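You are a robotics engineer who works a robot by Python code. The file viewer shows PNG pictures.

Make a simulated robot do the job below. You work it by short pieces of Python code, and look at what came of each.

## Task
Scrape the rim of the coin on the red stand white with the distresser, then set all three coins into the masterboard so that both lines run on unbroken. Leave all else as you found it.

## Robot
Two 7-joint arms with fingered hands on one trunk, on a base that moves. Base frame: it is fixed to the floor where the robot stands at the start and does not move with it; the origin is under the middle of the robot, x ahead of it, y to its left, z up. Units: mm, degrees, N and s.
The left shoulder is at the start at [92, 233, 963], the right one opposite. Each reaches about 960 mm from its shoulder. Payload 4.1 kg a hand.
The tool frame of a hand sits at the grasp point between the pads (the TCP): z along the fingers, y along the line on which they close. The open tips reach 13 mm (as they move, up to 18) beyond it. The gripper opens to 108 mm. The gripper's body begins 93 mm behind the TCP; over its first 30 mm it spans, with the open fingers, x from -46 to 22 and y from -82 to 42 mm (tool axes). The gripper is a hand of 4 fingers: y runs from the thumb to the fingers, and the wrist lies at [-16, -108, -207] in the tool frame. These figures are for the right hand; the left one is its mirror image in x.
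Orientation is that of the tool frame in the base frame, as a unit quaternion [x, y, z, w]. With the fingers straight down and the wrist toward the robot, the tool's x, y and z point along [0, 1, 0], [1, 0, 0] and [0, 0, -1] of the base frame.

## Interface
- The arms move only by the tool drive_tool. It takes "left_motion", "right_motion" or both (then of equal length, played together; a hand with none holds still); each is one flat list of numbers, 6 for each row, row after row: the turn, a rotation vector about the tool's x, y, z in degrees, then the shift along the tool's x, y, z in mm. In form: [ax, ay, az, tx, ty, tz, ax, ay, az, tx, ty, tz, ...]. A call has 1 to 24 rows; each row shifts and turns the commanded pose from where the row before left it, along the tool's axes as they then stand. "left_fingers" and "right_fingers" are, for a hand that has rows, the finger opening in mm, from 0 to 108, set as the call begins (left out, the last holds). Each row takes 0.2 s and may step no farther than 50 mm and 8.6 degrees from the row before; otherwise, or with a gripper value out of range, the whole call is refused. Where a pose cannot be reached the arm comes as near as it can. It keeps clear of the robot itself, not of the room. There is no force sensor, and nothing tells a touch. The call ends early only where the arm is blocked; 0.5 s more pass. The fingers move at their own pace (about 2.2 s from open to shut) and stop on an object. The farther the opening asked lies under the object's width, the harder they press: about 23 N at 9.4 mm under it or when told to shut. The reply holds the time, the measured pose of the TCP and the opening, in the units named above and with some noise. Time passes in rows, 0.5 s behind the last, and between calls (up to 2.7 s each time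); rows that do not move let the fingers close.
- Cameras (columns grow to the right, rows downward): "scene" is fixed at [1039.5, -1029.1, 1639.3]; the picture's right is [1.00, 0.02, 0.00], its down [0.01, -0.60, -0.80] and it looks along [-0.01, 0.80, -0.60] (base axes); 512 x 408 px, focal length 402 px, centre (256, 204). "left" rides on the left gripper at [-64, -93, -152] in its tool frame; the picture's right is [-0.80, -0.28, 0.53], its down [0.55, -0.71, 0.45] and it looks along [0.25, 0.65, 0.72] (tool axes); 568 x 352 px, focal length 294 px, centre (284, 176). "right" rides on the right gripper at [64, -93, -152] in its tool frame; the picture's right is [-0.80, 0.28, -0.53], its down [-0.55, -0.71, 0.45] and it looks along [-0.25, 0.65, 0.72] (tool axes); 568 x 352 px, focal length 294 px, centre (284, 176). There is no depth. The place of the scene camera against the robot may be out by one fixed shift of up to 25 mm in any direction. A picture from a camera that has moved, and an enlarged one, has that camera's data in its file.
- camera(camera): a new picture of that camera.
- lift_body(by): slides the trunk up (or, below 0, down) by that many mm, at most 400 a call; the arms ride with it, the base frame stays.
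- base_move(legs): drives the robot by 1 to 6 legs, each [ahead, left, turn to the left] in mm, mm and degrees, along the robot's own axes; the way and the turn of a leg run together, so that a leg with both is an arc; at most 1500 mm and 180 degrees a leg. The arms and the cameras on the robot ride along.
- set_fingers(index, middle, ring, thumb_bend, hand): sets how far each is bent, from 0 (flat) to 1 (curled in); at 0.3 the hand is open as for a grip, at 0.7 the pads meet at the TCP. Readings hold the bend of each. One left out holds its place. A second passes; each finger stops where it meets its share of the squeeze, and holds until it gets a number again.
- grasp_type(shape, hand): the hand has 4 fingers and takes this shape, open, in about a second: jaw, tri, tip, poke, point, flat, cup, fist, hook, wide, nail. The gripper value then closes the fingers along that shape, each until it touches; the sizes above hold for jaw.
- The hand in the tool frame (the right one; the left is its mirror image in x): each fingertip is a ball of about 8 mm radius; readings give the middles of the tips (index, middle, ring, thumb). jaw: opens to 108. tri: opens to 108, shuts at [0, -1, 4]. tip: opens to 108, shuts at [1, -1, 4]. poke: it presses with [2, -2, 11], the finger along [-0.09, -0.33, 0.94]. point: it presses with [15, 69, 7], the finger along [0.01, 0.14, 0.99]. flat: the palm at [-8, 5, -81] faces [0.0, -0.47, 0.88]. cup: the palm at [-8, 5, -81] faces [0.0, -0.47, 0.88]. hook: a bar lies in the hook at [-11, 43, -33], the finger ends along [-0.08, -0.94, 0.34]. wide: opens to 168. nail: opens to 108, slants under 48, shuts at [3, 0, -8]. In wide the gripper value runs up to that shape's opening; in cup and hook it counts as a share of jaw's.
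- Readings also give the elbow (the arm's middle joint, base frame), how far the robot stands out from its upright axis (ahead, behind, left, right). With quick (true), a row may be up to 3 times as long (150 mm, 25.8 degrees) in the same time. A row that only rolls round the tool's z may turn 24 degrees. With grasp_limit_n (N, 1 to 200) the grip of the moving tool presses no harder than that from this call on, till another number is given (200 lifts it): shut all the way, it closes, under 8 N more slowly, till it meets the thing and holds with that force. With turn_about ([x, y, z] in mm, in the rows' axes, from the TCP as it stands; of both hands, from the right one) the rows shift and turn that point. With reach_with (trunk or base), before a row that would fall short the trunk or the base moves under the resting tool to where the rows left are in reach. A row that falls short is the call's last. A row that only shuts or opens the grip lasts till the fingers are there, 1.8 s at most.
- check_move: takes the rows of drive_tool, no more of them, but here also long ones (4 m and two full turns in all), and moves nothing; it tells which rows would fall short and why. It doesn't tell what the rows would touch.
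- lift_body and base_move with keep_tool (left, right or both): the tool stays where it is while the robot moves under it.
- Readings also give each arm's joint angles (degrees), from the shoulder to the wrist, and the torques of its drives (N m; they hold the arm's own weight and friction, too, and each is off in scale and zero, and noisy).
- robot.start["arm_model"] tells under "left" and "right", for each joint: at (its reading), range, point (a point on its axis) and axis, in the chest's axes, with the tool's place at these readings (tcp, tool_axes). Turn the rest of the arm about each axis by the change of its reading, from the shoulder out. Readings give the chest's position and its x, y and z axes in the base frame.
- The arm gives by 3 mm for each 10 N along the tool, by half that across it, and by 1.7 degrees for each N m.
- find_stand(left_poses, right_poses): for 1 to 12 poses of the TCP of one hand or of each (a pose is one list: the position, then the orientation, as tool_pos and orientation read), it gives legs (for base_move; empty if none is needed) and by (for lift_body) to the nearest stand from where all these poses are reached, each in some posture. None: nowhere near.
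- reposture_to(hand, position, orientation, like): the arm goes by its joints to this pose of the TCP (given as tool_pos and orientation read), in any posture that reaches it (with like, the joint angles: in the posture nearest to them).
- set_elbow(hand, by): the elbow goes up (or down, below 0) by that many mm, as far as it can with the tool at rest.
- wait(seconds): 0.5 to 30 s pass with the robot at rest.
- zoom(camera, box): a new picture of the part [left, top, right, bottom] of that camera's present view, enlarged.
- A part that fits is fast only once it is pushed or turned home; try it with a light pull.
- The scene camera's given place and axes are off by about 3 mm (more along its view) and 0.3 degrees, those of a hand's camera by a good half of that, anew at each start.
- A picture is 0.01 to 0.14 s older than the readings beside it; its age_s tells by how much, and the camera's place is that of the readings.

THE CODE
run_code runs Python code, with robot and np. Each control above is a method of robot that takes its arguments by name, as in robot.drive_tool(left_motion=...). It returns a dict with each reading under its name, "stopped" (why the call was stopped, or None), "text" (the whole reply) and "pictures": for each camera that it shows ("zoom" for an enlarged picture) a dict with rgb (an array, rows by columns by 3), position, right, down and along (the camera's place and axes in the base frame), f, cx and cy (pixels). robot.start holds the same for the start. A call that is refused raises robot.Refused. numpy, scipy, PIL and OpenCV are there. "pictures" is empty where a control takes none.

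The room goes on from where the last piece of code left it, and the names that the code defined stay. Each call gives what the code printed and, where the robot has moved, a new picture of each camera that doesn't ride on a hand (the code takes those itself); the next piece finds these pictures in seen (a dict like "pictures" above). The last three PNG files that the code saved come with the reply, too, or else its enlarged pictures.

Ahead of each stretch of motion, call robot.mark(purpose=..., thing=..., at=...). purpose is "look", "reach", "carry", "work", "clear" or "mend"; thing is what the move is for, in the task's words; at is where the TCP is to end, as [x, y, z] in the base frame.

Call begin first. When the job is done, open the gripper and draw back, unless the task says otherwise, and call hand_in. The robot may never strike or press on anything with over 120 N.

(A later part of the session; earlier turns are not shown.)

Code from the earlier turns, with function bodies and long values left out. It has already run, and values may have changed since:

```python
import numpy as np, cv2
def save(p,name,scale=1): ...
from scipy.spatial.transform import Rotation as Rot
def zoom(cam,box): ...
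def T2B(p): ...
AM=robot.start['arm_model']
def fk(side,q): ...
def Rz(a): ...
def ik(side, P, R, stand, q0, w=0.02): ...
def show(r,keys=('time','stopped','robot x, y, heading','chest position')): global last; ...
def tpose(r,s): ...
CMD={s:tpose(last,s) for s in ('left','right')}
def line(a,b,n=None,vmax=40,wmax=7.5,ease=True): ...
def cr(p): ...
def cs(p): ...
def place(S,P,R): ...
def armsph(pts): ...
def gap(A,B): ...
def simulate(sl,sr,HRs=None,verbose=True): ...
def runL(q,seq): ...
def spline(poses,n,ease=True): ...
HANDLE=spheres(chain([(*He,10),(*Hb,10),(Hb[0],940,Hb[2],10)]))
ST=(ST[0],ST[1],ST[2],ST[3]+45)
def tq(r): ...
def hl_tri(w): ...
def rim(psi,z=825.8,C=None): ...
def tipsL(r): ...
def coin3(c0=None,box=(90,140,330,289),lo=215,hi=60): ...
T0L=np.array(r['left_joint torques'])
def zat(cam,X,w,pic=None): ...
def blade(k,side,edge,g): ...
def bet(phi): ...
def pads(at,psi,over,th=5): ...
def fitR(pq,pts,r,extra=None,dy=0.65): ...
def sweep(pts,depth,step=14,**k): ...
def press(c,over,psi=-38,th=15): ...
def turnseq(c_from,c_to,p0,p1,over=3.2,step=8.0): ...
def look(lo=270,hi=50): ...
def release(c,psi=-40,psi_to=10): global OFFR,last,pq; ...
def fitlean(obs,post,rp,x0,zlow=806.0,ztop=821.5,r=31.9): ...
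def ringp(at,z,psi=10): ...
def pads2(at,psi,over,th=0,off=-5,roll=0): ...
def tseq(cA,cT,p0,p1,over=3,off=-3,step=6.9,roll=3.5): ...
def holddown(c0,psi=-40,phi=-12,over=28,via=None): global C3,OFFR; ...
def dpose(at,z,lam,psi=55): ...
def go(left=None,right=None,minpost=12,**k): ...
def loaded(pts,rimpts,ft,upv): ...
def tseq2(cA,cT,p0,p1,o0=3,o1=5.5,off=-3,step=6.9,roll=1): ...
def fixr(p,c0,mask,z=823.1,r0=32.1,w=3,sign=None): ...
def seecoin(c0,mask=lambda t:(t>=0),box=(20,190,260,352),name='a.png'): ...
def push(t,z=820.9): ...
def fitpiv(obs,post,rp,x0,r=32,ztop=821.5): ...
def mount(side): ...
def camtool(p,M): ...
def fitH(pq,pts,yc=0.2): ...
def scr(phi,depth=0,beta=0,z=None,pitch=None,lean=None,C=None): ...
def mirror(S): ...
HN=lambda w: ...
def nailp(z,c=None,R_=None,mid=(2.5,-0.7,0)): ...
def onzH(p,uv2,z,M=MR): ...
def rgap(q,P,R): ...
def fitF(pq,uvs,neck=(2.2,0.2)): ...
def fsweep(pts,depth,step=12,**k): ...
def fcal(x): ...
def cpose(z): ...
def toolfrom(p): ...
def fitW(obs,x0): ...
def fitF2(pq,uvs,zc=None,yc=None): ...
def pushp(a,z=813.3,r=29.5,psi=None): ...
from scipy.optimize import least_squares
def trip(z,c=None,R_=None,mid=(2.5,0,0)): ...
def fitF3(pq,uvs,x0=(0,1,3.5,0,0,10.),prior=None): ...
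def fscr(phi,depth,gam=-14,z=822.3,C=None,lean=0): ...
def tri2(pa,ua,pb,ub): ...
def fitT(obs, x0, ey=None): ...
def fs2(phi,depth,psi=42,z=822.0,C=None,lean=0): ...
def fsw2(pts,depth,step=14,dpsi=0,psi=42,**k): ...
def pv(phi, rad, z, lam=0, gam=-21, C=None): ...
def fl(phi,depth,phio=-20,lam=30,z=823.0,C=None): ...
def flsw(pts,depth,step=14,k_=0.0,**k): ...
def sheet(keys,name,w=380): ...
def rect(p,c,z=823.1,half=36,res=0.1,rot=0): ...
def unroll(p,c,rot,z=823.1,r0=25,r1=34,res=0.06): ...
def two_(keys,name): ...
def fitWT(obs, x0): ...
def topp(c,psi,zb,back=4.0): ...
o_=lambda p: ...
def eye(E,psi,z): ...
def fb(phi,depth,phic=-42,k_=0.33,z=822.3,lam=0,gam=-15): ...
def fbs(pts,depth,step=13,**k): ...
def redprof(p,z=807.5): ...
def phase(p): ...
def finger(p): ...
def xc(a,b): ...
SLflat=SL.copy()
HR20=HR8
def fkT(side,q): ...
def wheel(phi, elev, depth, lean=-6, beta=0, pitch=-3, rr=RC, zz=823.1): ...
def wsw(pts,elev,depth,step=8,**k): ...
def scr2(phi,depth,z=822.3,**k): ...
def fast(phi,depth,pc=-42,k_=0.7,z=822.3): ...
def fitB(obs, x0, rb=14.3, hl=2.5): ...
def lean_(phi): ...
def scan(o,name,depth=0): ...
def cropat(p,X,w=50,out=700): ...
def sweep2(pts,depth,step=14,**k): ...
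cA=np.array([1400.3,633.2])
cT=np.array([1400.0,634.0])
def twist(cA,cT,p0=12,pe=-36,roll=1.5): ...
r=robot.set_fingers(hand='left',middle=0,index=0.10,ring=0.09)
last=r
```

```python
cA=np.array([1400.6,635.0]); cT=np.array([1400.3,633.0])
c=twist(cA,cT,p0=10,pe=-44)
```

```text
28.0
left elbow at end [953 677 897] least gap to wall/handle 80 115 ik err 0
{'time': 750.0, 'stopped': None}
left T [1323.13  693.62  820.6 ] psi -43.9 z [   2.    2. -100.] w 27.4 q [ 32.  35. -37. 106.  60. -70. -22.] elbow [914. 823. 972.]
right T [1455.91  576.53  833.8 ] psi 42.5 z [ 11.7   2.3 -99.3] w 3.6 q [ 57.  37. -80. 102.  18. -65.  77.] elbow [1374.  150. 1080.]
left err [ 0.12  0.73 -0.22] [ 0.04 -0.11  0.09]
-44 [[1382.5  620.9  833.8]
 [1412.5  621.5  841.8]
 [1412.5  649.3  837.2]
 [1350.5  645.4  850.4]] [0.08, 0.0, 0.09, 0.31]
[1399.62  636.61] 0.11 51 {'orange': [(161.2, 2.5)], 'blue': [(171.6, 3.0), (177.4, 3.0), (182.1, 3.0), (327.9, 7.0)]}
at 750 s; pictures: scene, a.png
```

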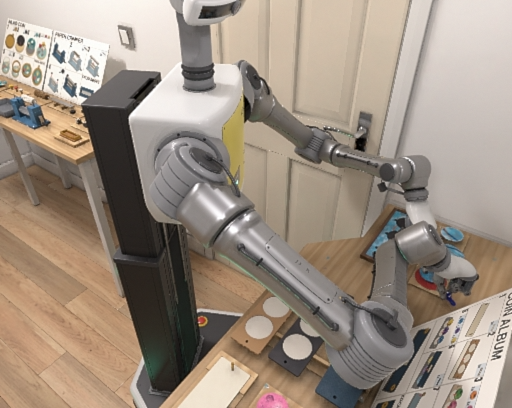

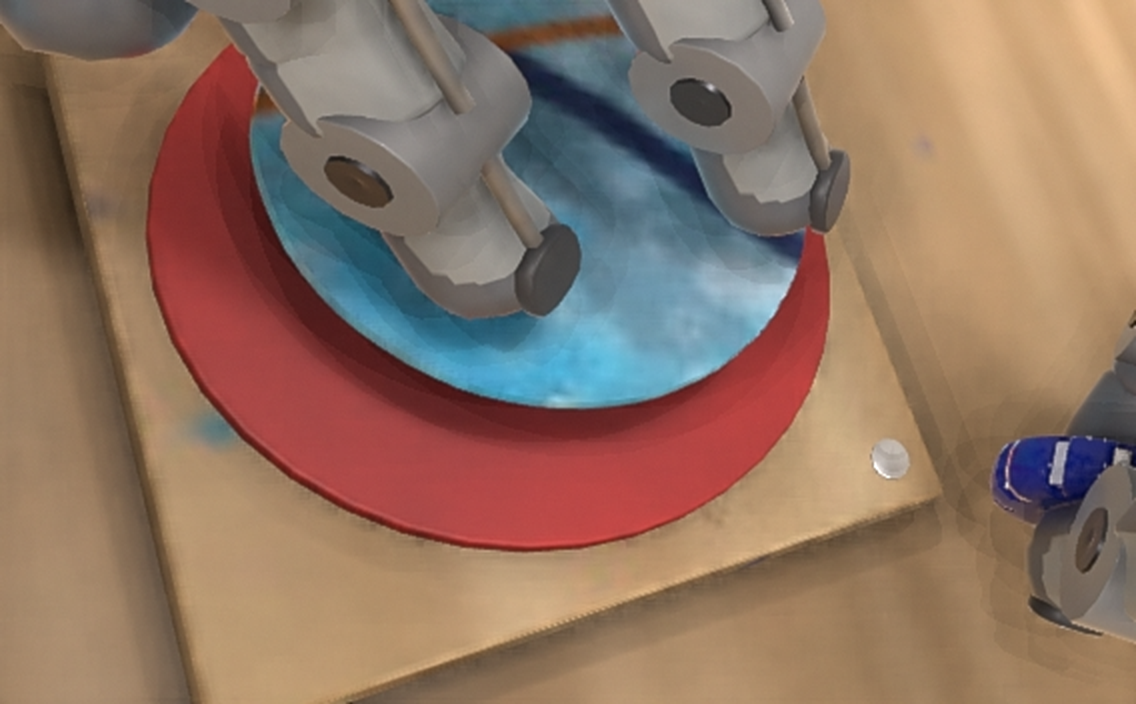

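```python
print(gap(armsph(ik('left',*tpose(last,'left'),ST,np.array(last['left_joint angles']))[2]),HANDLE)); print(HANDLE.round()); print(ST)
p=zoom('scene',[290,95,400,183]); save(p,'a.png',2)
print(last['trunk travel left (down, up)'],last['stands out'])
```

```text
2.1086739473459772
[[ 923.  877. 1019.   10.]
 [ 929.  877. 1019.   10.]
 [ 935.  877. 1019.   10.]
 [ 941.  877. 1020.   10.]
 [ 947.  877. 1020.   10.]
 [ 953.  877. 1020.   10.]
 [ 960.  877. 1021.   10.]
 [ 966.  877. 1021.   10.]
 [ 972.  877. 1022.   10.]
 [ 978.  877. 1022.   10.]
 [ 984.  877. 1022.   10.]
 [ 990.  877. 1023.   10.]
 [ 996.  877. 1023.   10.]
 [1002.  877. 1023.   10.]
 [1009.  877. 1024.   10.]
 [1015.  877. 1024.   10.]
 [1021.  877. 1024.   10.]
 [1027.  877. 1025.   10.]
 [1033.  877. 1025.   10.]
 [1039.  877. 1026.   10.]
 [1039.  877. 1026.   10.]
 [1039.  883. 1026.   10.]
 [1039.  889. 1026.   10.]
 [1039.  896. 1026.   10.]
 [1039.  902. 1026.   10.]
 [1039.  908. 1026.   10.]
 [1039.  915. 1026.   10.]
 [1039.  921. 1026.   10.]
 [1039.  927. 1026.   10.]
 [1039.  934. 1026.   10.]
 [1039.  940. 1026.   10.]]
(np.float64(840.6773275170735), np.float64(311.9241750790585), 27.2, 1228.5)
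[-737.0, 203.0] [708.0, 289.0, 502.0, 456.0]
at 750 s; pictures: a.png
```

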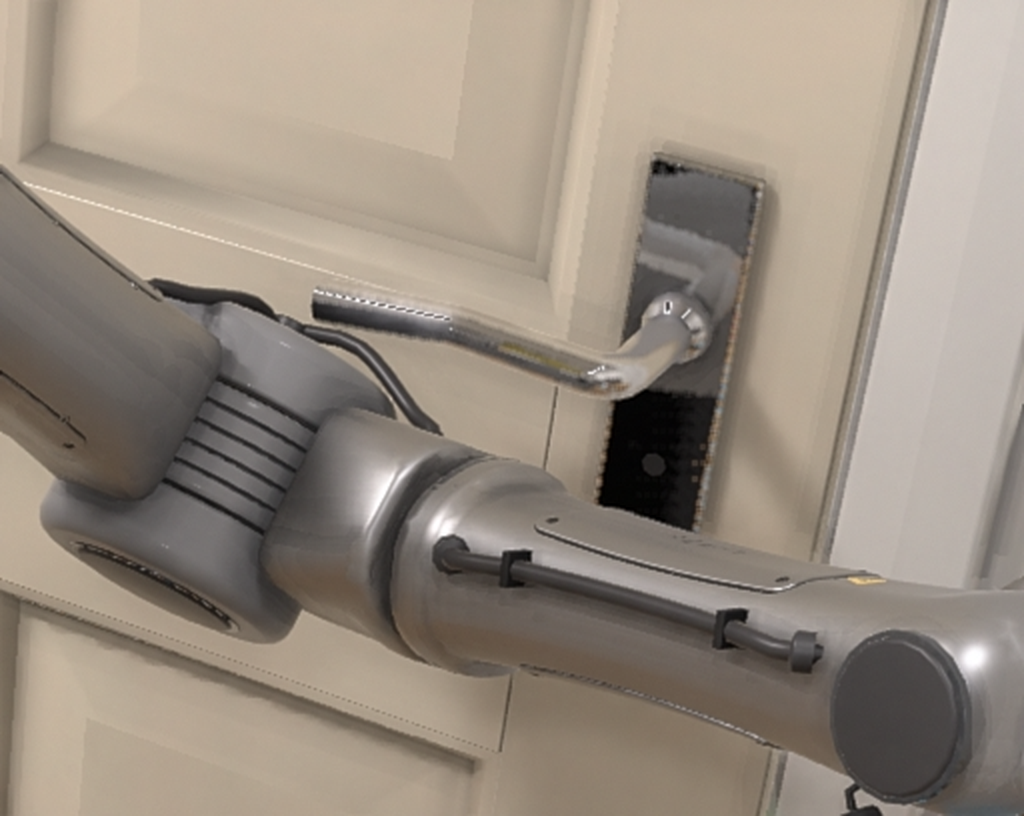

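```python
robot.mark(purpose='clear',thing='coin on the red stand',at=list(T2B(CMD['left'][0])))
r=robot.set_elbow(hand='left',by=-90); show(r)
HLt=hl_tri(63)
C3=np.array([1399.8,635.5,823.1])
def handgap(pl,pr,A=None,B=None): return gap(place(HLt if A is None else A,*pl),place(HR20 if B is None else B,*pr))
best=[]
for dphi in list(range(-135,-44,15))+list(range(45,136,15)):
    for ln in (-3.5,15,32,45):
        for be in (-20,0,20):
            pl=rim(0,z=824); pr=scr(dphi,0,beta=be,lean=ln)
            best.append((round(handgap(pl,pr),1),dphi,ln,be))
for ln in (-3.5,15,32,45): print(sorted([b for b in best if b[2]==ln],reverse=True)[:8])
```

```text
{'time': 751.5, 'stopped': None, 'robot x, y, heading': [869.5, -219.1, -7.3], 'chest position': [874.6, -218.2, 1229.9]}
left T [1323.33  693.15  820.4 ] psi -43.9 z [   1.9    1.8 -100. ] w 27.3 q [ 24.   7.  -8. 102.  40. -97. -42.] elbow [953. 669. 896.]
right T [1456.08  576.28  833.7 ] psi 42.5 z [ 11.7   2.3 -99.3] w 3.6 q [ 57.  37. -80. 102.  18. -65.  77.] elbow [1374.  150. 1080.]
[(np.float64(-20.0), -75, -3.5, 20), (np.float64(-23.3), -60, -3.5, 0), (np.float64(-24.9), -45, -3.5, 20), (np.float64(-25.9), 135, -3.5, 20), (np.float64(-26.7), 120, -3.5, 20), (np.float64(-27.0), -60, -3.5, 20), (np.float64(-27.6), 105, -3.5, 20), (np.float64(-27.9), 135, -3.5, 0)]
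[(np.float64(5.2), 105, 15, 0), (np.float64(5.0), 120, 15, 0), (np.float64(4.3), 105, 15, 20), (np.float64(3.8), 90, 15, 20), (np.float64(2.8), 135, 15, -20), (np.float64(2.8), 90, 15, 0), (np.float64(1.2), 120, 15, -20), (np.float64(1.2), 75, 15, 20)]
[(np.float64(26.4), 90, 32, 20), (np.float64(23.4), 75, 32, 20), (np.float64(23.3), 105, 32, 0), (np.float64(19.7), 105, 32, 20), (np.float64(19.2), 90, 32, 0), (np.float64(17.2), 120, 32, -20), (np.float64(16.8), 120, 32, 0), (np.float64(16.6), 75, 32, 0)]
[(np.float64(29.0), 90, 45, 20), (np.float64(25.8), 90, 45, 0), (np.float64(25.6), 105, 45, 0), (np.float64(22.6), -90, 45, 20), (np.float64(22.2), 75, 45, 20), (np.float64(21.6), 105, 45, -20), (np.float64(21.1), 120, 45, -20), (np.float64(19.4), 105, 45, 20)]
at 751 s; pictures: scene
```

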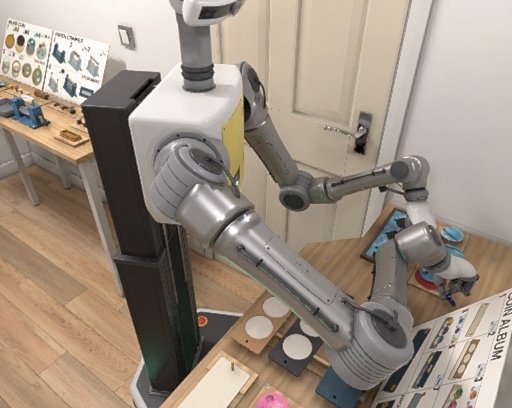

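```python
print(np.array(AM['left']['range']).round().tolist())
def ikq2(P,R,q0,q2,side='left',stand=None):
    stand=ST if stand is None else stand
    Rc=Rz(stand[2]); c=np.array([stand[0],stand[1],stand[3]])+Rc@np.array([4,0,0]); Pl=Rc.T@(np.array(P)-c); Rl=Rc.T@R
    rg=np.array(AM[side]['range'])
    def f(q):
        p,r,_=fk(side,q); return np.r_[p-Pl,np.degrees(Rot.from_matrix(r@Rl.T).as_rotvec())*4,0.002*(q-q0),0.5*(q[1]-q2)]
    return least_squares(f,np.clip(q0,rg[:,0]+1,rg[:,1]-1),bounds=(rg[:,0],rg[:,1])).x
q0=np.array(last['left_joint angles'],float)
for p0,pe in ((10,-42),(25,-27),(45,-65),(60,-50)):
    g=rim(p0,z=824); q=ikq2(*g,q0,20)
    o=runL(q,[rim(a,z=824) for a in np.linspace(p0,pe,12)]); print(p0,pe,o[0],o[-1])
    SL=hl_tri(80); last_q=last['left_joint angles']; print('   gap to right',simulate([rim(a,z=824) for a in np.linspace(p0,pe,4)],[CMD['right']],HR20,verbose=False)[:,0].round())
SL=SLflat
```

```text
[[-66.0, 170.0], [-23.0, 147.0], [-147.0, 147.0], [2.0, 144.0], [-164.0, 164.0], [-115.0, 115.0], [-172.0, 172.0]]
10 -42 [ 36  20 -48  99  16 -77  44   0 982 747 946 112  81] [  46   31  -52   94   62  -60  -12    0 1000  816 1018   43   -8]
   gap to right [-33.  -0.   8.   8.]
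25 -27 [ 39  20 -54  98  11 -84  63   0 997 749 957 110  75] [  47   34  -59   98   49  -56   13    0  993  828 1027   31  -20]
   gap to right [-30. -29.   4.   8.]
45 -65 [  45   20  -63   95   12  -94   88    0 1030  753  986  106   61] [  61   35  -68   84   94  -54  -42    0 1046  837 1105   22   20]
   gap to right [-47. -30.   9.   7.]
60 -50 [  53   20  -71   92   21 -101  108    0 1062  756 1020  103   54] [  69   40  -86   92   87  -34  -16    0 1048  855 1158    4   66]
   gap to right [-65. -34.   7.   9.]
at 751 s; pictures: none, as the robot has not moved
```

```python
robot.mark(purpose='work',thing='coin on the red stand',at=list(T2B(pads2(cT,-36,-6,off=-3,roll=1.5)[0])))
cA=np.array([1400.0,635.5]); cT=np.array([1400.8,632.8])
c=twist(cA,cT,p0=-2,pe=-38)
print(gap(armsph(ik('left',*tpose(last,'left'),ST,np.array(last['left_joint angles']))[2]),HANDLE))
```

```text
40.0
left elbow at end [948 650 887] least gap to wall/handle 97 129 ik err 0
{'time': 754.8, 'stopped': None}
left T [1316.44  684.29  820.6 ] psi -37.9 z [   1.8    2.2 -100. ] w 27.9 q [ 26.  27. -29. 108.  50. -77. -19.] elbow [906. 778. 935.]
right T [1455.96  576.45  833.8 ] psi 42.5 z [ 11.7   2.3 -99.3] w 3.6 q [ 57.  37. -80. 102.  18. -65.  77.] elbow [1374.  150. 1080.]
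left err [-1.23  0.   -0.22] [ 0.08 -0.09  0.11]
-38 [[1383.6  620.1  835.1]
 [1412.9  621.9  841.7]
 [1408.8  650.6  837.6]
 [1348.7  639.2  850.4]] [0.09, 0.0, 0.09, 0.31]
[1400.44  637.16] 0.06 50 {'orange': [], 'blue': [(172.9, 7.0), (299.2, 7.5)]}
59.139084470802814
at 755 s; pictures: scene, a.png
```

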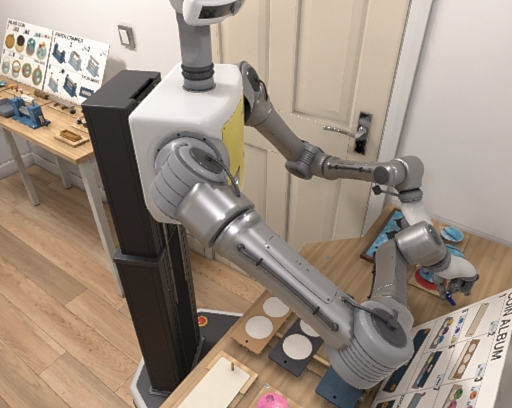

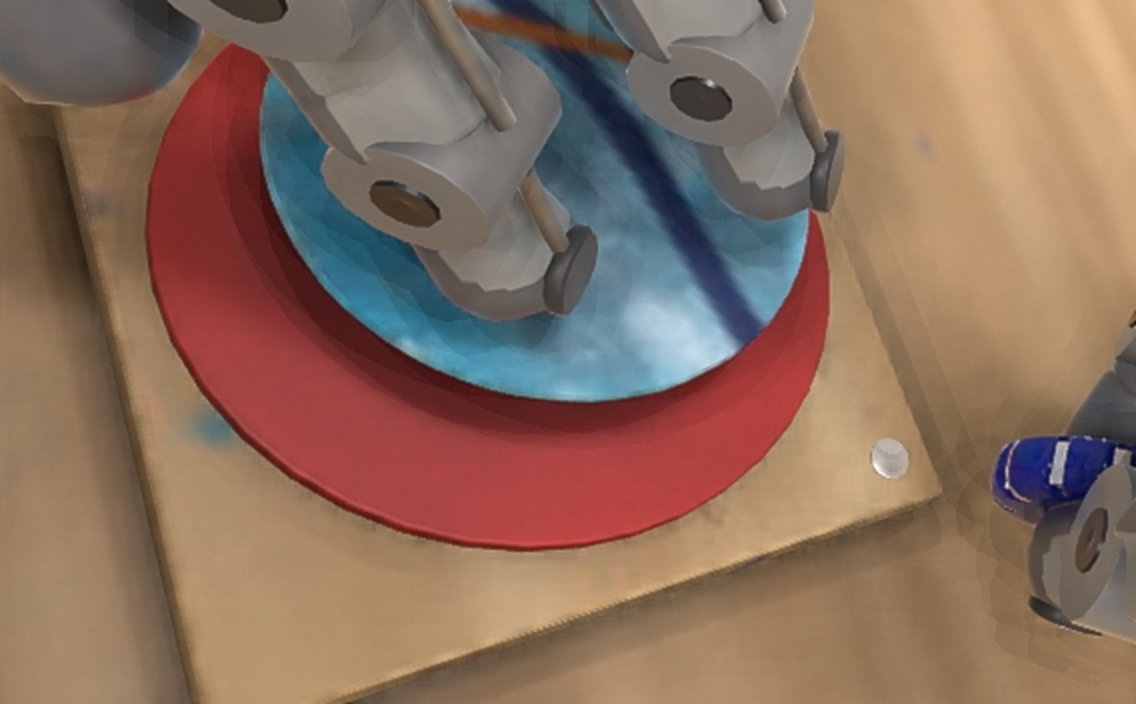

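```python
cA=np.array([1400.6,635.5]); cT=np.array([1400.8,629.5])
c=twist(cA,cT,p0=-8,pe=-40)
print(gap(armsph(ik('left',*tpose(last,'left'),ST,np.array(last['left_joint angles']))[2]),HANDLE))
```

```text
42.0
left elbow at end [915 774 932] least gap to wall/handle 85 61 ik err 0
{'time': 757.9, 'stopped': None}
left T [1319.49  684.44  820.7 ] psi -39.7 z [   1.4    2.3 -100. ] w 26.8 q [ 28.  28. -31. 108.  53. -77. -20.] elbow [910. 787. 940.]
right T [1455.82  576.47  833.8 ] psi 42.5 z [ 11.7   2.3 -99.3] w 3.9 q [ 57.  37. -80. 102.  18. -65.  77.] elbow [1374.  150. 1080.]
left err [-0.03  0.59 -0.12] [0.19 0.17 0.26]
-40 [[1383.4  616.5  834.9]
 [1413.9  619.   841.3]
 [1410.8  646.5  837.8]
 [1350.5  638.3  850.3]] [0.09, 0.0, 0.09, 0.31]
[1400.62  632.  ] 0.06 51 {'orange': [], 'blue': [(165.4, 14.5), (179.3, 9.5), (272.0, 8.0)]}
50.0413650260858
at 758 s; pictures: scene, a.png
```

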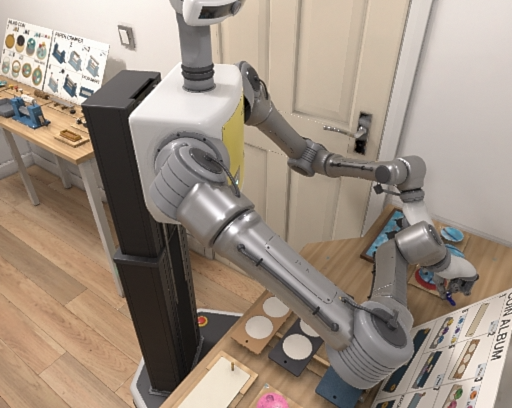

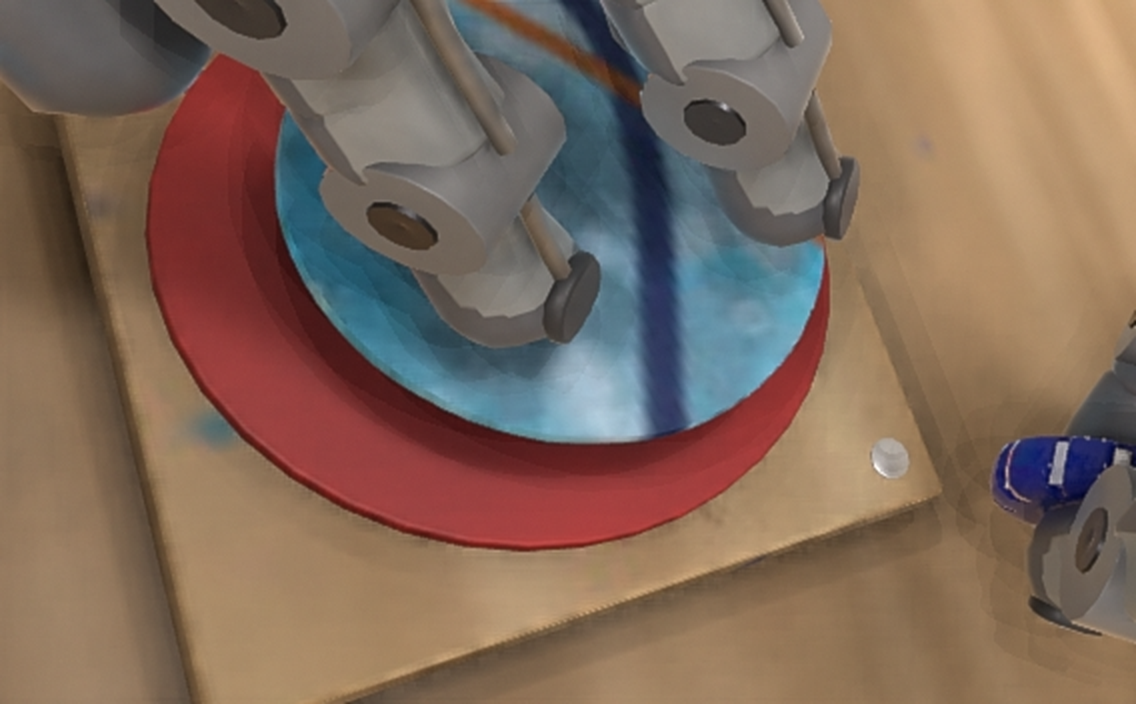

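```python
P,R=tpose(last,'right'); print(last['right_fingertips'])
pS=zat('scene',P+R@np.array([-8,-4,5]),42); save(pS,'a.png',2)
pR=zoom('right',[240,215,305,255]); save(pR,'c.png',2)
```

```text
[[2.7, -0.4, 1.3], [-9.7, -1.5, -63.4], [-26.5, -3.5, -70.5], [0.0, -14.1, 3.6]]
at 758 s; pictures: a.png, c.png
```

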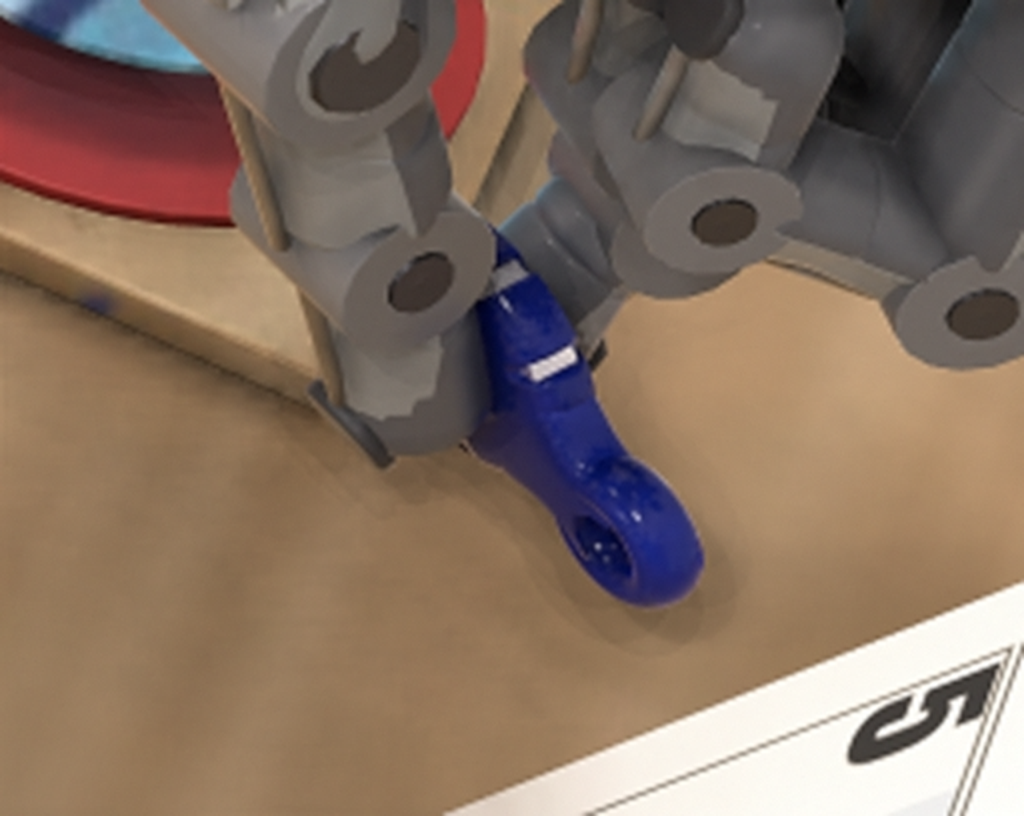

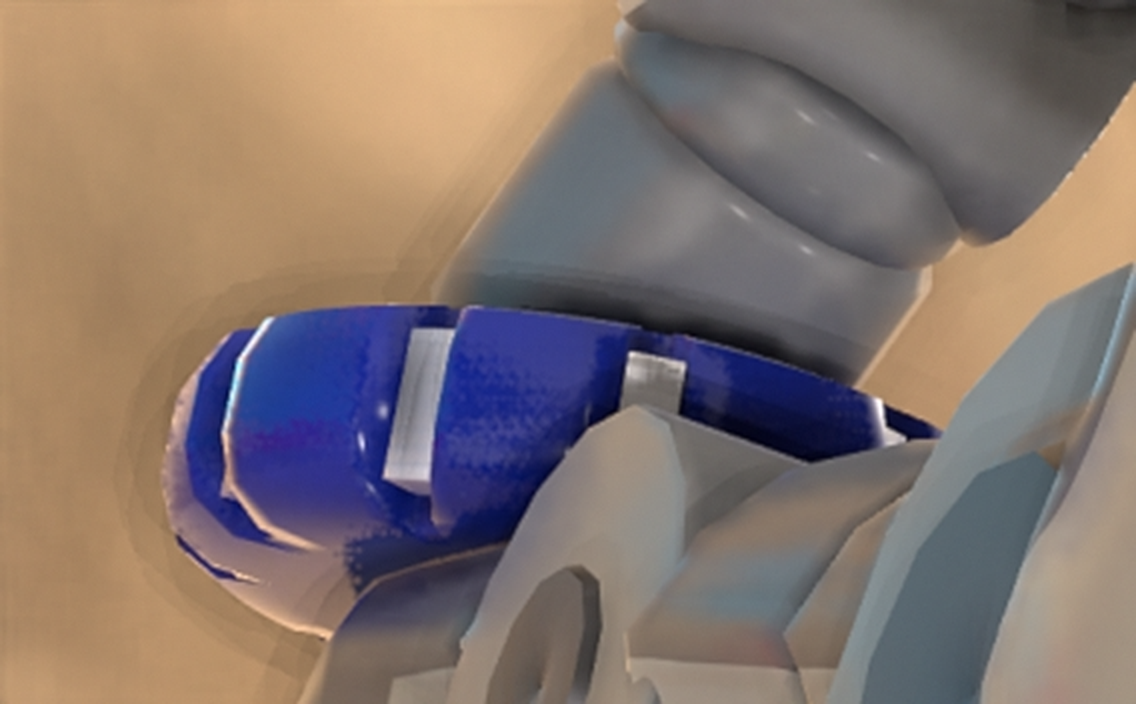

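```python
xs=fitB([(cr(pR),[(129,1,(657,356)),(162,-1,(410,479)),(162,1,(434,329)),(198,-1,(224,492))],1),
        (cs(pS),[(50.5,0,(552,364)),(89.5,0,(508,276)),(0,0,(630,530),24.4)],0.6)],[1,-6,3,-8,-10,15])
Rt=Rot.from_rotvec(np.radians([xs[3],0,xs[4]])).as_matrix(); e=np.radians(198-xs[5]); print(xs[:3]+Rt@np.array([-14.8*np.cos(e),0,-14.8*np.sin(e)]))
```

```text
centre [ 1.6 -5.1  2.1] tilt x,z [ -7.7 -12.6] eyelet below horizontal 17.8 res [ 0.3  0.2 -0.3 -0.2 -0.1  0.1  0.  -0.   0.4 -0.1 -0.   0.  -0.1  0. ] T [1451.2  574.3  831.1]
[16.06 -8.36  2.38]
at 758 s; pictures: none, as the robot has not moved
```

```python
NOTCH=np.array([17.3,-3.5,2.7]); YAW=-4; PIT=0
def bet(phi): return float(np.interp(phi,[-100,-65,-10,20],[10,0,-2,-8]))
r=robot.grasp_type(hand='left',shape='flat'); last=r; print(tipsL(r)); SL=SLflat
c0=np.array([1399.6,633.0])
sl=line(CMD['left'],press(c0,-3,-40),n=3)+[press(c0,2,-40)]+line(press(c0,2,-40),press(c0,27,-40),n=4)
C3=np.array([1403.0,630.5,823.1])
sr=spline([CMD['right'],scr2(-45,-7)],8)
robot.mark(purpose='reach',thing='rim of the coin on the red stand',at=list(T2B(sr[-1][0])))
r=go(left=sl,right=sr); print(tipsL(r),r['left_bend'],np.array(r['left_joint torques'])-T0L); OFFR=tq(r)
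c,p=coin3(C3,lo=235,hi=45); save(p,'a.png',2); C3=np.r_[c[:2],823.1]
o=simulate([tpose(last,'left')],[scr2(p_,4,beta=bet(p_)) for p_ in range(-110,41,10)],HR20,verbose=False); print(o[:,[0,3,4,6,9]].round().astype(int).T)
```

```text
[[1390.6  607.1  846.8]
 [1414.1  618.7  841.1]
 [1422.6  643.3  846. ]
 [1350.6  638.   850.1]]
least gap hands 47.0 right to wall/poster 117.0 67.0 right elbow z 1078.0
left elbow at end [940 799 962] least gap to wall/handle 56 19 ik err 0
Traceback (most recent call last):
  File "code511", line 9, in <module>
    r=go(left=sl,right=sr); print(tipsL(r),r['left_bend'],np.array(r['left_joint torques'])-T0L); OFFR=tq(r)
  File "code261", line 12, in go
    return _go2(left=left,right=right,**k)
  File "code232", line 8, in go
    assert g>=mingap, 'elbow too near the wall or handle'
           ^^^^^^^^^
AssertionError: elbow too near the wall or handle
at 759 s; pictures: scene
```

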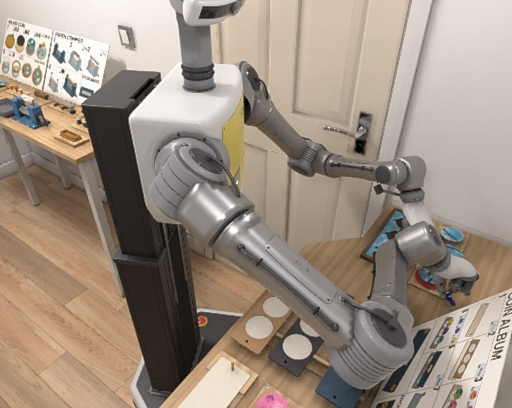

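```python
r=robot.set_elbow(hand='left',by=-40); show(r)
r=go(left=sl,right=sr); print(tipsL(r),r['left_bend'],np.array(r['left_joint torques'])-T0L); OFFR=tq(r)
c,p=coin3(C3,lo=235,hi=45); save(p,'a.png',2); C3=np.r_[c[:2],823.1]
o=simulate([tpose(last,'left')],[scr2(p_,4,beta=bet(p_)) for p_ in range(-110,41,10)],HR20,verbose=False); print(o[:,[0,3,4,6,9]].round().astype(int).T)
```

```text
{'time': 759.8, 'stopped': None, 'robot x, y, heading': [869.5, -219.1, -7.3], 'chest position': [874.3, -218.9, 1230.5]}
left T [1319.63  684.06  820.3 ] psi -39.8 z [   1.5    2.2 -100. ] w 0.0 q [ 24.  15. -18. 106.  44. -89. -30.] elbow [927. 714. 899.]
right T [1455.96  576.45  833.7 ] psi 42.5 z [ 11.7   2.3 -99.3] w 3.9 q [ 57.  37. -80. 102.  18. -65.  77.] elbow [1374.  150. 1080.]
least gap hands 47.0 right to wall/poster 117.0 67.0 right elbow z 1078.0
left elbow at end [951 731 920] least gap to wall/handle 99 91 ik err 0
{'time': 762.7, 'stopped': None}
left T [1301.59  702.72  821.5 ] psi -40.2 z [-12.2  12.6 -98.4] w 0.0 q [ 27.  17. -21. 105.  42. -96. -27.] elbow [940. 729. 913.]
right T [1445.51  593.78  825.8 ] psi 48.7 z [  5.   -3.9 -99.8] w 3.9 q [ 61.  34. -82.  98.  28. -60.  70.] elbow [1379.  176. 1094.]
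left err [ 2.72 -1.02  9.14] [-2.43 -4.42 -0.4 ]
right err [-0.74  1.3   0.35] [ 0.07 -0.22 -0.27]
[[1375.4  624.2  829.9]
 [1403.1  632.6  827.5]
 [1406.6  659.8  828.7]
 [1335.7  653.8  841.7]] [0.0, 0.0, 0.0, 0.3] [ -7.28   2.02  -5.5  -11.74  -0.52  -3.37  -0.02]
coin [1401.54  629.64   32.16] 0.05 {'orange': [(342.9, 6.5)], 'blue': [(202.8, 3.0), (271.7, 8.0)]}
[[   7   23   28   31   34   36   36   35   34   31   25   21   17   13    8    3]
 [ 177  170  163  154  146  139  132  127  124  123  120  105   91   79   65   54]
 [ 106  105  102  100   98   97   95   87   73   60   48   41   36   31   29   33]
 [   0    0    0    0    0    0    0    0    0    0    0    0    0    0    0    0]
 [1023 1033 1041 1050 1060 1070 1081 1093 1107 1124 1144 1161 1166 1157 1143 1135]]
at 763 s; pictures: scene, a.png
```

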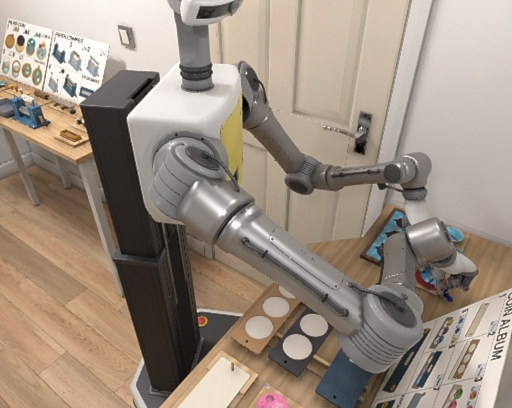

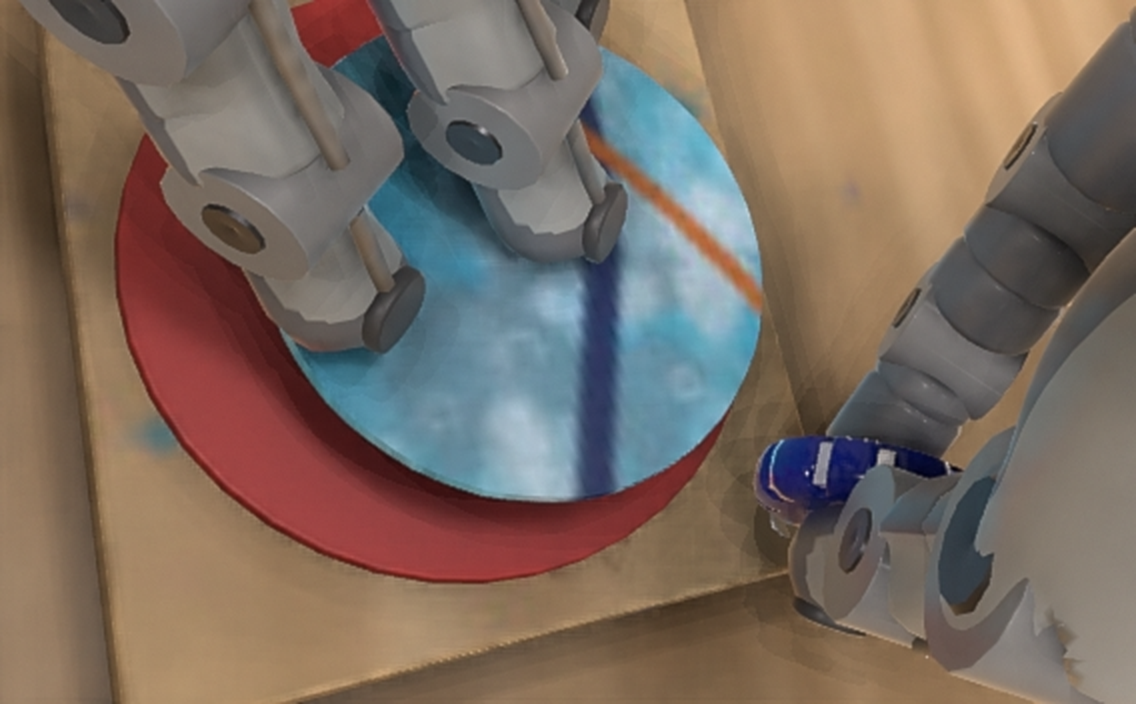

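```python
C3=np.array([1401.3,630.3,823.1]); OFF=np.array([0.2,-1.2,-0.5])
def sweep2(pts,depth,step=14,**k):
    o=[]
    for p0,p1 in zip(pts[:-1],pts[1:]):
        n=int(np.ceil(abs(p1-p0)/step)); t=np.arange(1,n+1)/n; t=0.6*t+0.4*(3*t**2-2*t**3)
        o+=[scr2(p,depth,z=822.3+float(np.interp(p,[-40,10],[0.1,1.2])),beta=bet(p),**k) for p in p0+(p1-p0)*t]
    return o
sr=[scr2(-45,-2),scr2(-46,1),scr2(-50,3)]+sweep2([-50,-105,26,-45],4.0,step=13.2); print(len(sr))
robot.mark(purpose='work',thing='rim of the coin on the red stand',at=list(T2B(sr[-1][0])))
r=go(right=sr,quick=True); c=look(lo=235,hi=50)
```

```text
24
least gap hands 7.0 right to wall/poster 71.0 31.0 right elbow z 1031.0
{'time': 768.0, 'stopped': None}
left T [1303.03  700.8   824.3 ] psi -39.9 z [-11.3  12.1 -98.6] w 103.8 q [ 26.  17. -20. 105.  43. -96. -27.] elbow [939. 730. 916.]
right T [1435.29  602.28  825.5 ] psi 48.1 z [  4.3  -4.3 -99.8] w 3.0 q [ 64.  34. -87.  98.  29. -60.  74.] elbow [1383.  186. 1112.]
right err [-1.17  1.83 -0.15] [-0.12  0.12 -0.2 ]
[1401.3  633.5  828.9] [[3.2, -1.0, 0.9], [-0.6, -16.7, 4.2]] F [-1.5  0.9]
coin [1400.63  631.69   32.06] 0.04 {'orange': [(177.0, 3.0), (338.6, 6.0)], 'blue': [(110.4, 1.5), (116.0, 1.5), (194.1, 19.0), (267.8, 8.0)]}
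notch [1420.22  611.1   821.76] 28.4 phi -46.4
at 768 s; pictures: scene, a.png, r.png
```

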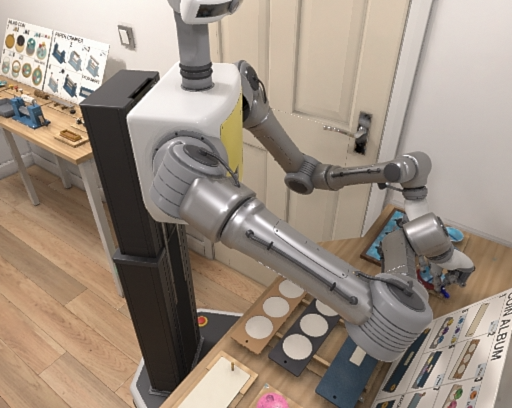

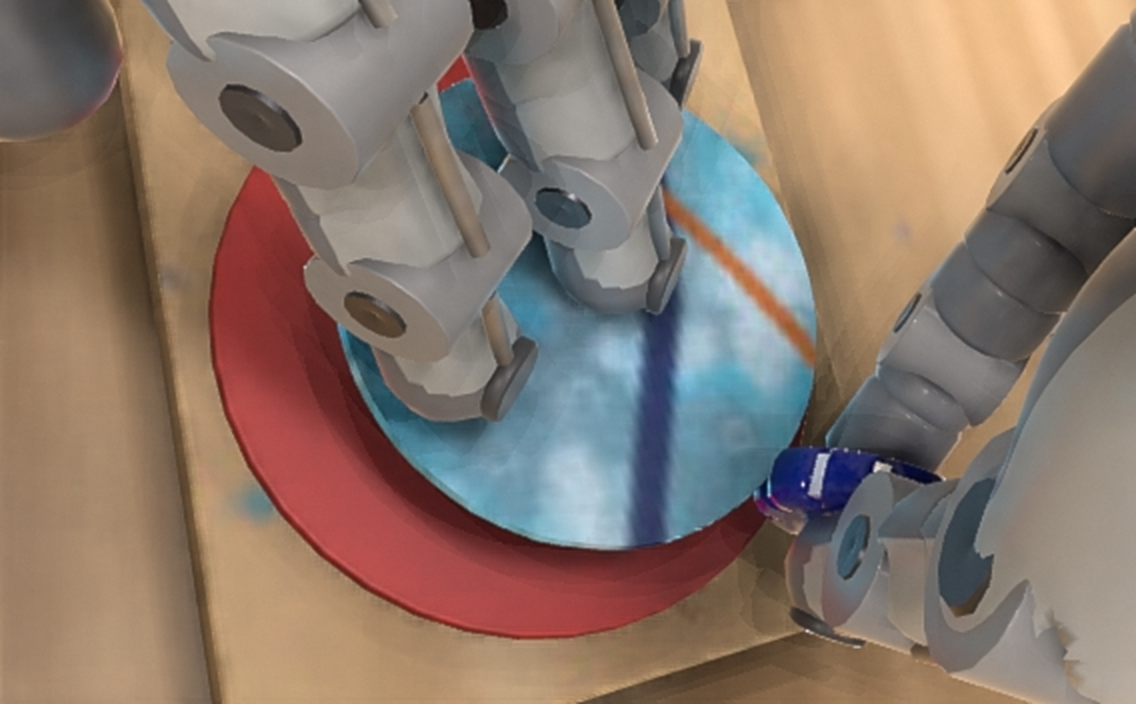

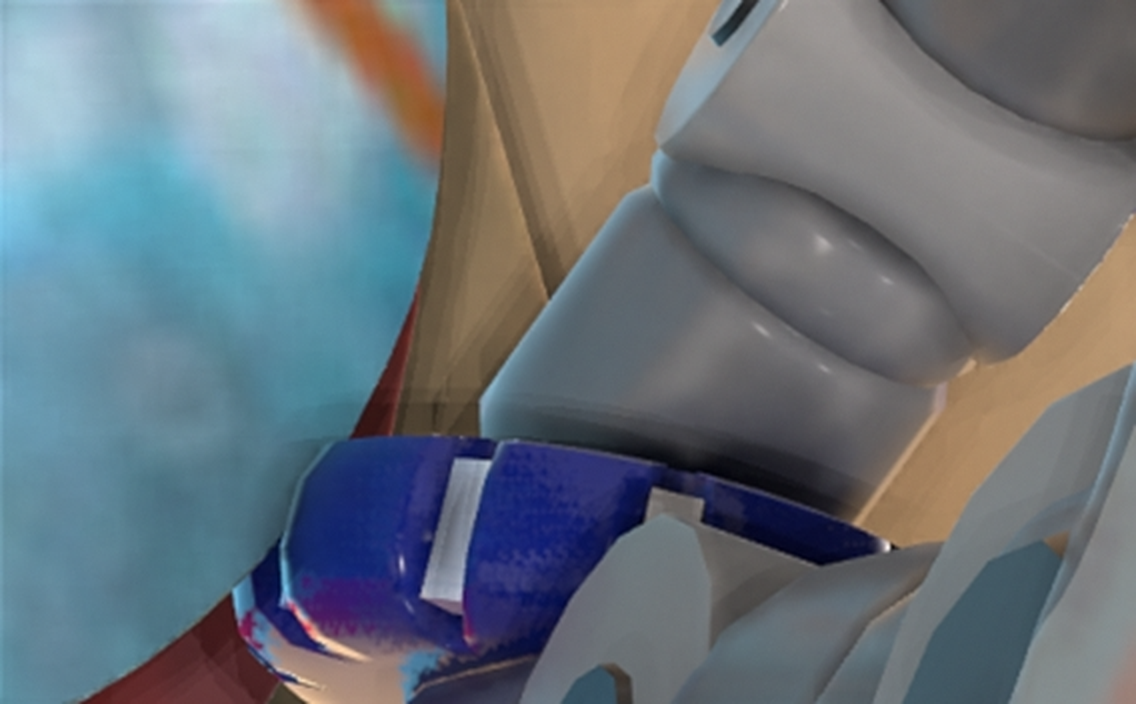

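```python
P,R=tpose(last,'right')
pS=zat('scene',P+R@np.array([-8,-8,5]),42); save(pS,'a.png',2)
pR=zoom('right',[240,220,305,260]); save(pR,'c.png',2)
```

```text
at 768 s; pictures: a.png, c.png
```

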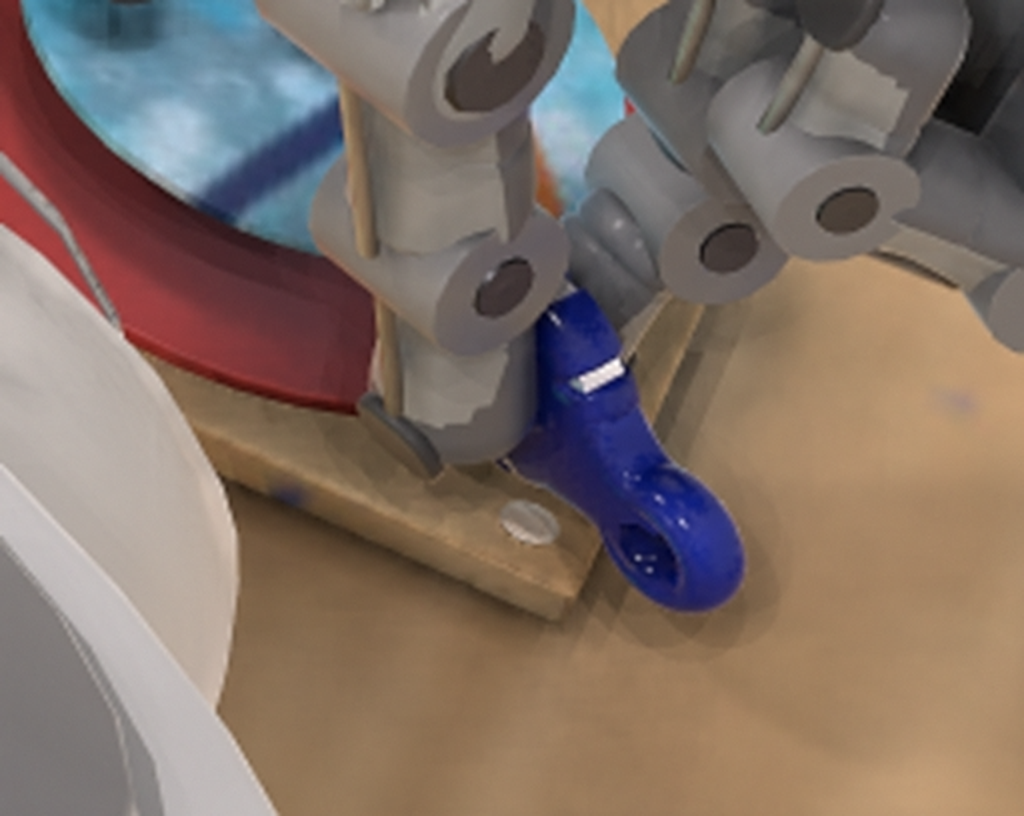

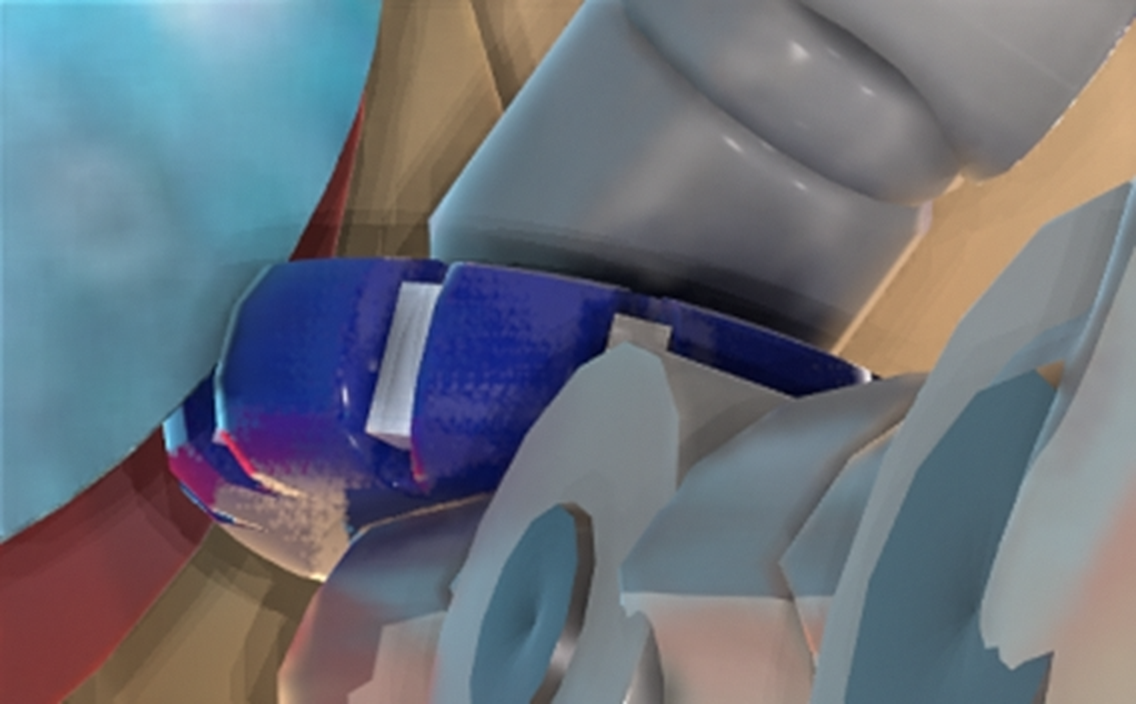

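```python
xs=fitB([(cr(pR),[(129,1,(644,319)),(162,-1,(390,434)),(162,1,(422,283)),(198,-1,(217,437))],1),
        (cs(pS),[(50.5,0,(600,375)),(0,0,(675,535),24.4)],0.6)],[1,-6,3,-8,-10,15])
Rt=Rot.from_rotvec(np.radians([xs[3],0,xs[4]])).as_matrix(); e=np.radians(198-xs[5]); nn=xs[:3]+Rt@np.array([-14.8*np.cos(e),0,-14.8*np.sin(e)]); print(nn)
cc=P+R@xs[:3]; print('disc centre to coin centre',np.linalg.norm(cc[:2]-c[:2]))
NOTCH=nn+np.array([0.6,-1.0,0]); YAW=-13; PIT=5; C3=np.array([1400.6,631.7,823.1])
def bet(phi): return float(np.interp(phi,[-100,-65,-10,20],[4,0,-2,-8]))
o=simulate([tpose(last,'left')],[scr2(p_,4,beta=bet(p_)) for p_ in range(-120,41,10)],HR20,verbose=False); print(o[:,[0,3,4,6,9]].round().astype(int).T)
```

```text
centre [-0.2 -6.3  2.3] tilt x,z [-10.3 -11.6] eyelet below horizontal 15.9 res [ 0.2  0.1 -0.2 -0.1 -0.1  0.1  0.  -0.   0.3 -0.1 -0.1  0.1] T [1431.3  597.3  823.2]
[14.27 -9.22  3.09]
disc centre to coin centre 46.08586113969437
[[   3   13   18   22   26   28   28   28   27   23   18   13   10    7    5    1   -8]
 [ 171  165  156  148  139  133  128  124  123  123  123  108   97   87   79   71   65]
 [ 106  106  104  102  101  102   98   88   77   68   59   53   50   48   48   51   58]
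 [   0    0    0    0    0    0    0    0    0    0    0    0    0    0    0    0    0]
 [1048 1058 1068 1076 1086 1096 1105 1115 1126 1138 1151 1160 1161 1156 1149 1142 1138]]
at 768 s; pictures: none, as the robot has not moved
```

```python
NOTCH=np.array([14.3,-9.7,3.0])
sr=[scr2(-50,2.5)]+sweep2([-50,-110,-45],4.3,step=12); print(len(sr))
r=go(right=sr,quick=True); c=look(lo=235,hi=50)
```

```text
12
least gap hands 5.0 right to wall/poster 124.0 84.0 right elbow z 1069.0
{'time': 770.9, 'stopped': None}
left T [1302.41  703.65  824.9 ] psi -39.5 z [-10.5  11.5 -98.8] w 103.8 q [ 26.  17. -20. 105.  42. -95. -27.] elbow [937. 727. 913.]
right T [1438.38  613.51  827.2 ] psi 56.8 z [  0.7 -11.6 -99.3] w 3.6 q [ 69.  33. -90.  94.  41. -54.  63.] elbow [1392.  210. 1136.]
right err [0.66 1.96 2.29] [-0.55 -0.21 -0.15]
[1399.   639.3  827.7] [[3.2, -1.0, 0.9], [-0.6, -16.7, 4.2]] F [ 0.1 -2.7]
coin [1413.89  642.29   31.28] 0.58 {'orange': [(66.2, 4.5)], 'blue': [(152.6, 2.0), (157.2, 3.5), (232.5, 9.0), (274.0, 1.5), (283.8, 16.5), (297.9, 5.5)]}
notch [1421.13  612.82  824.13] 30.3 phi -76.2
at 771 s; pictures: scene, a.png, r.png
```

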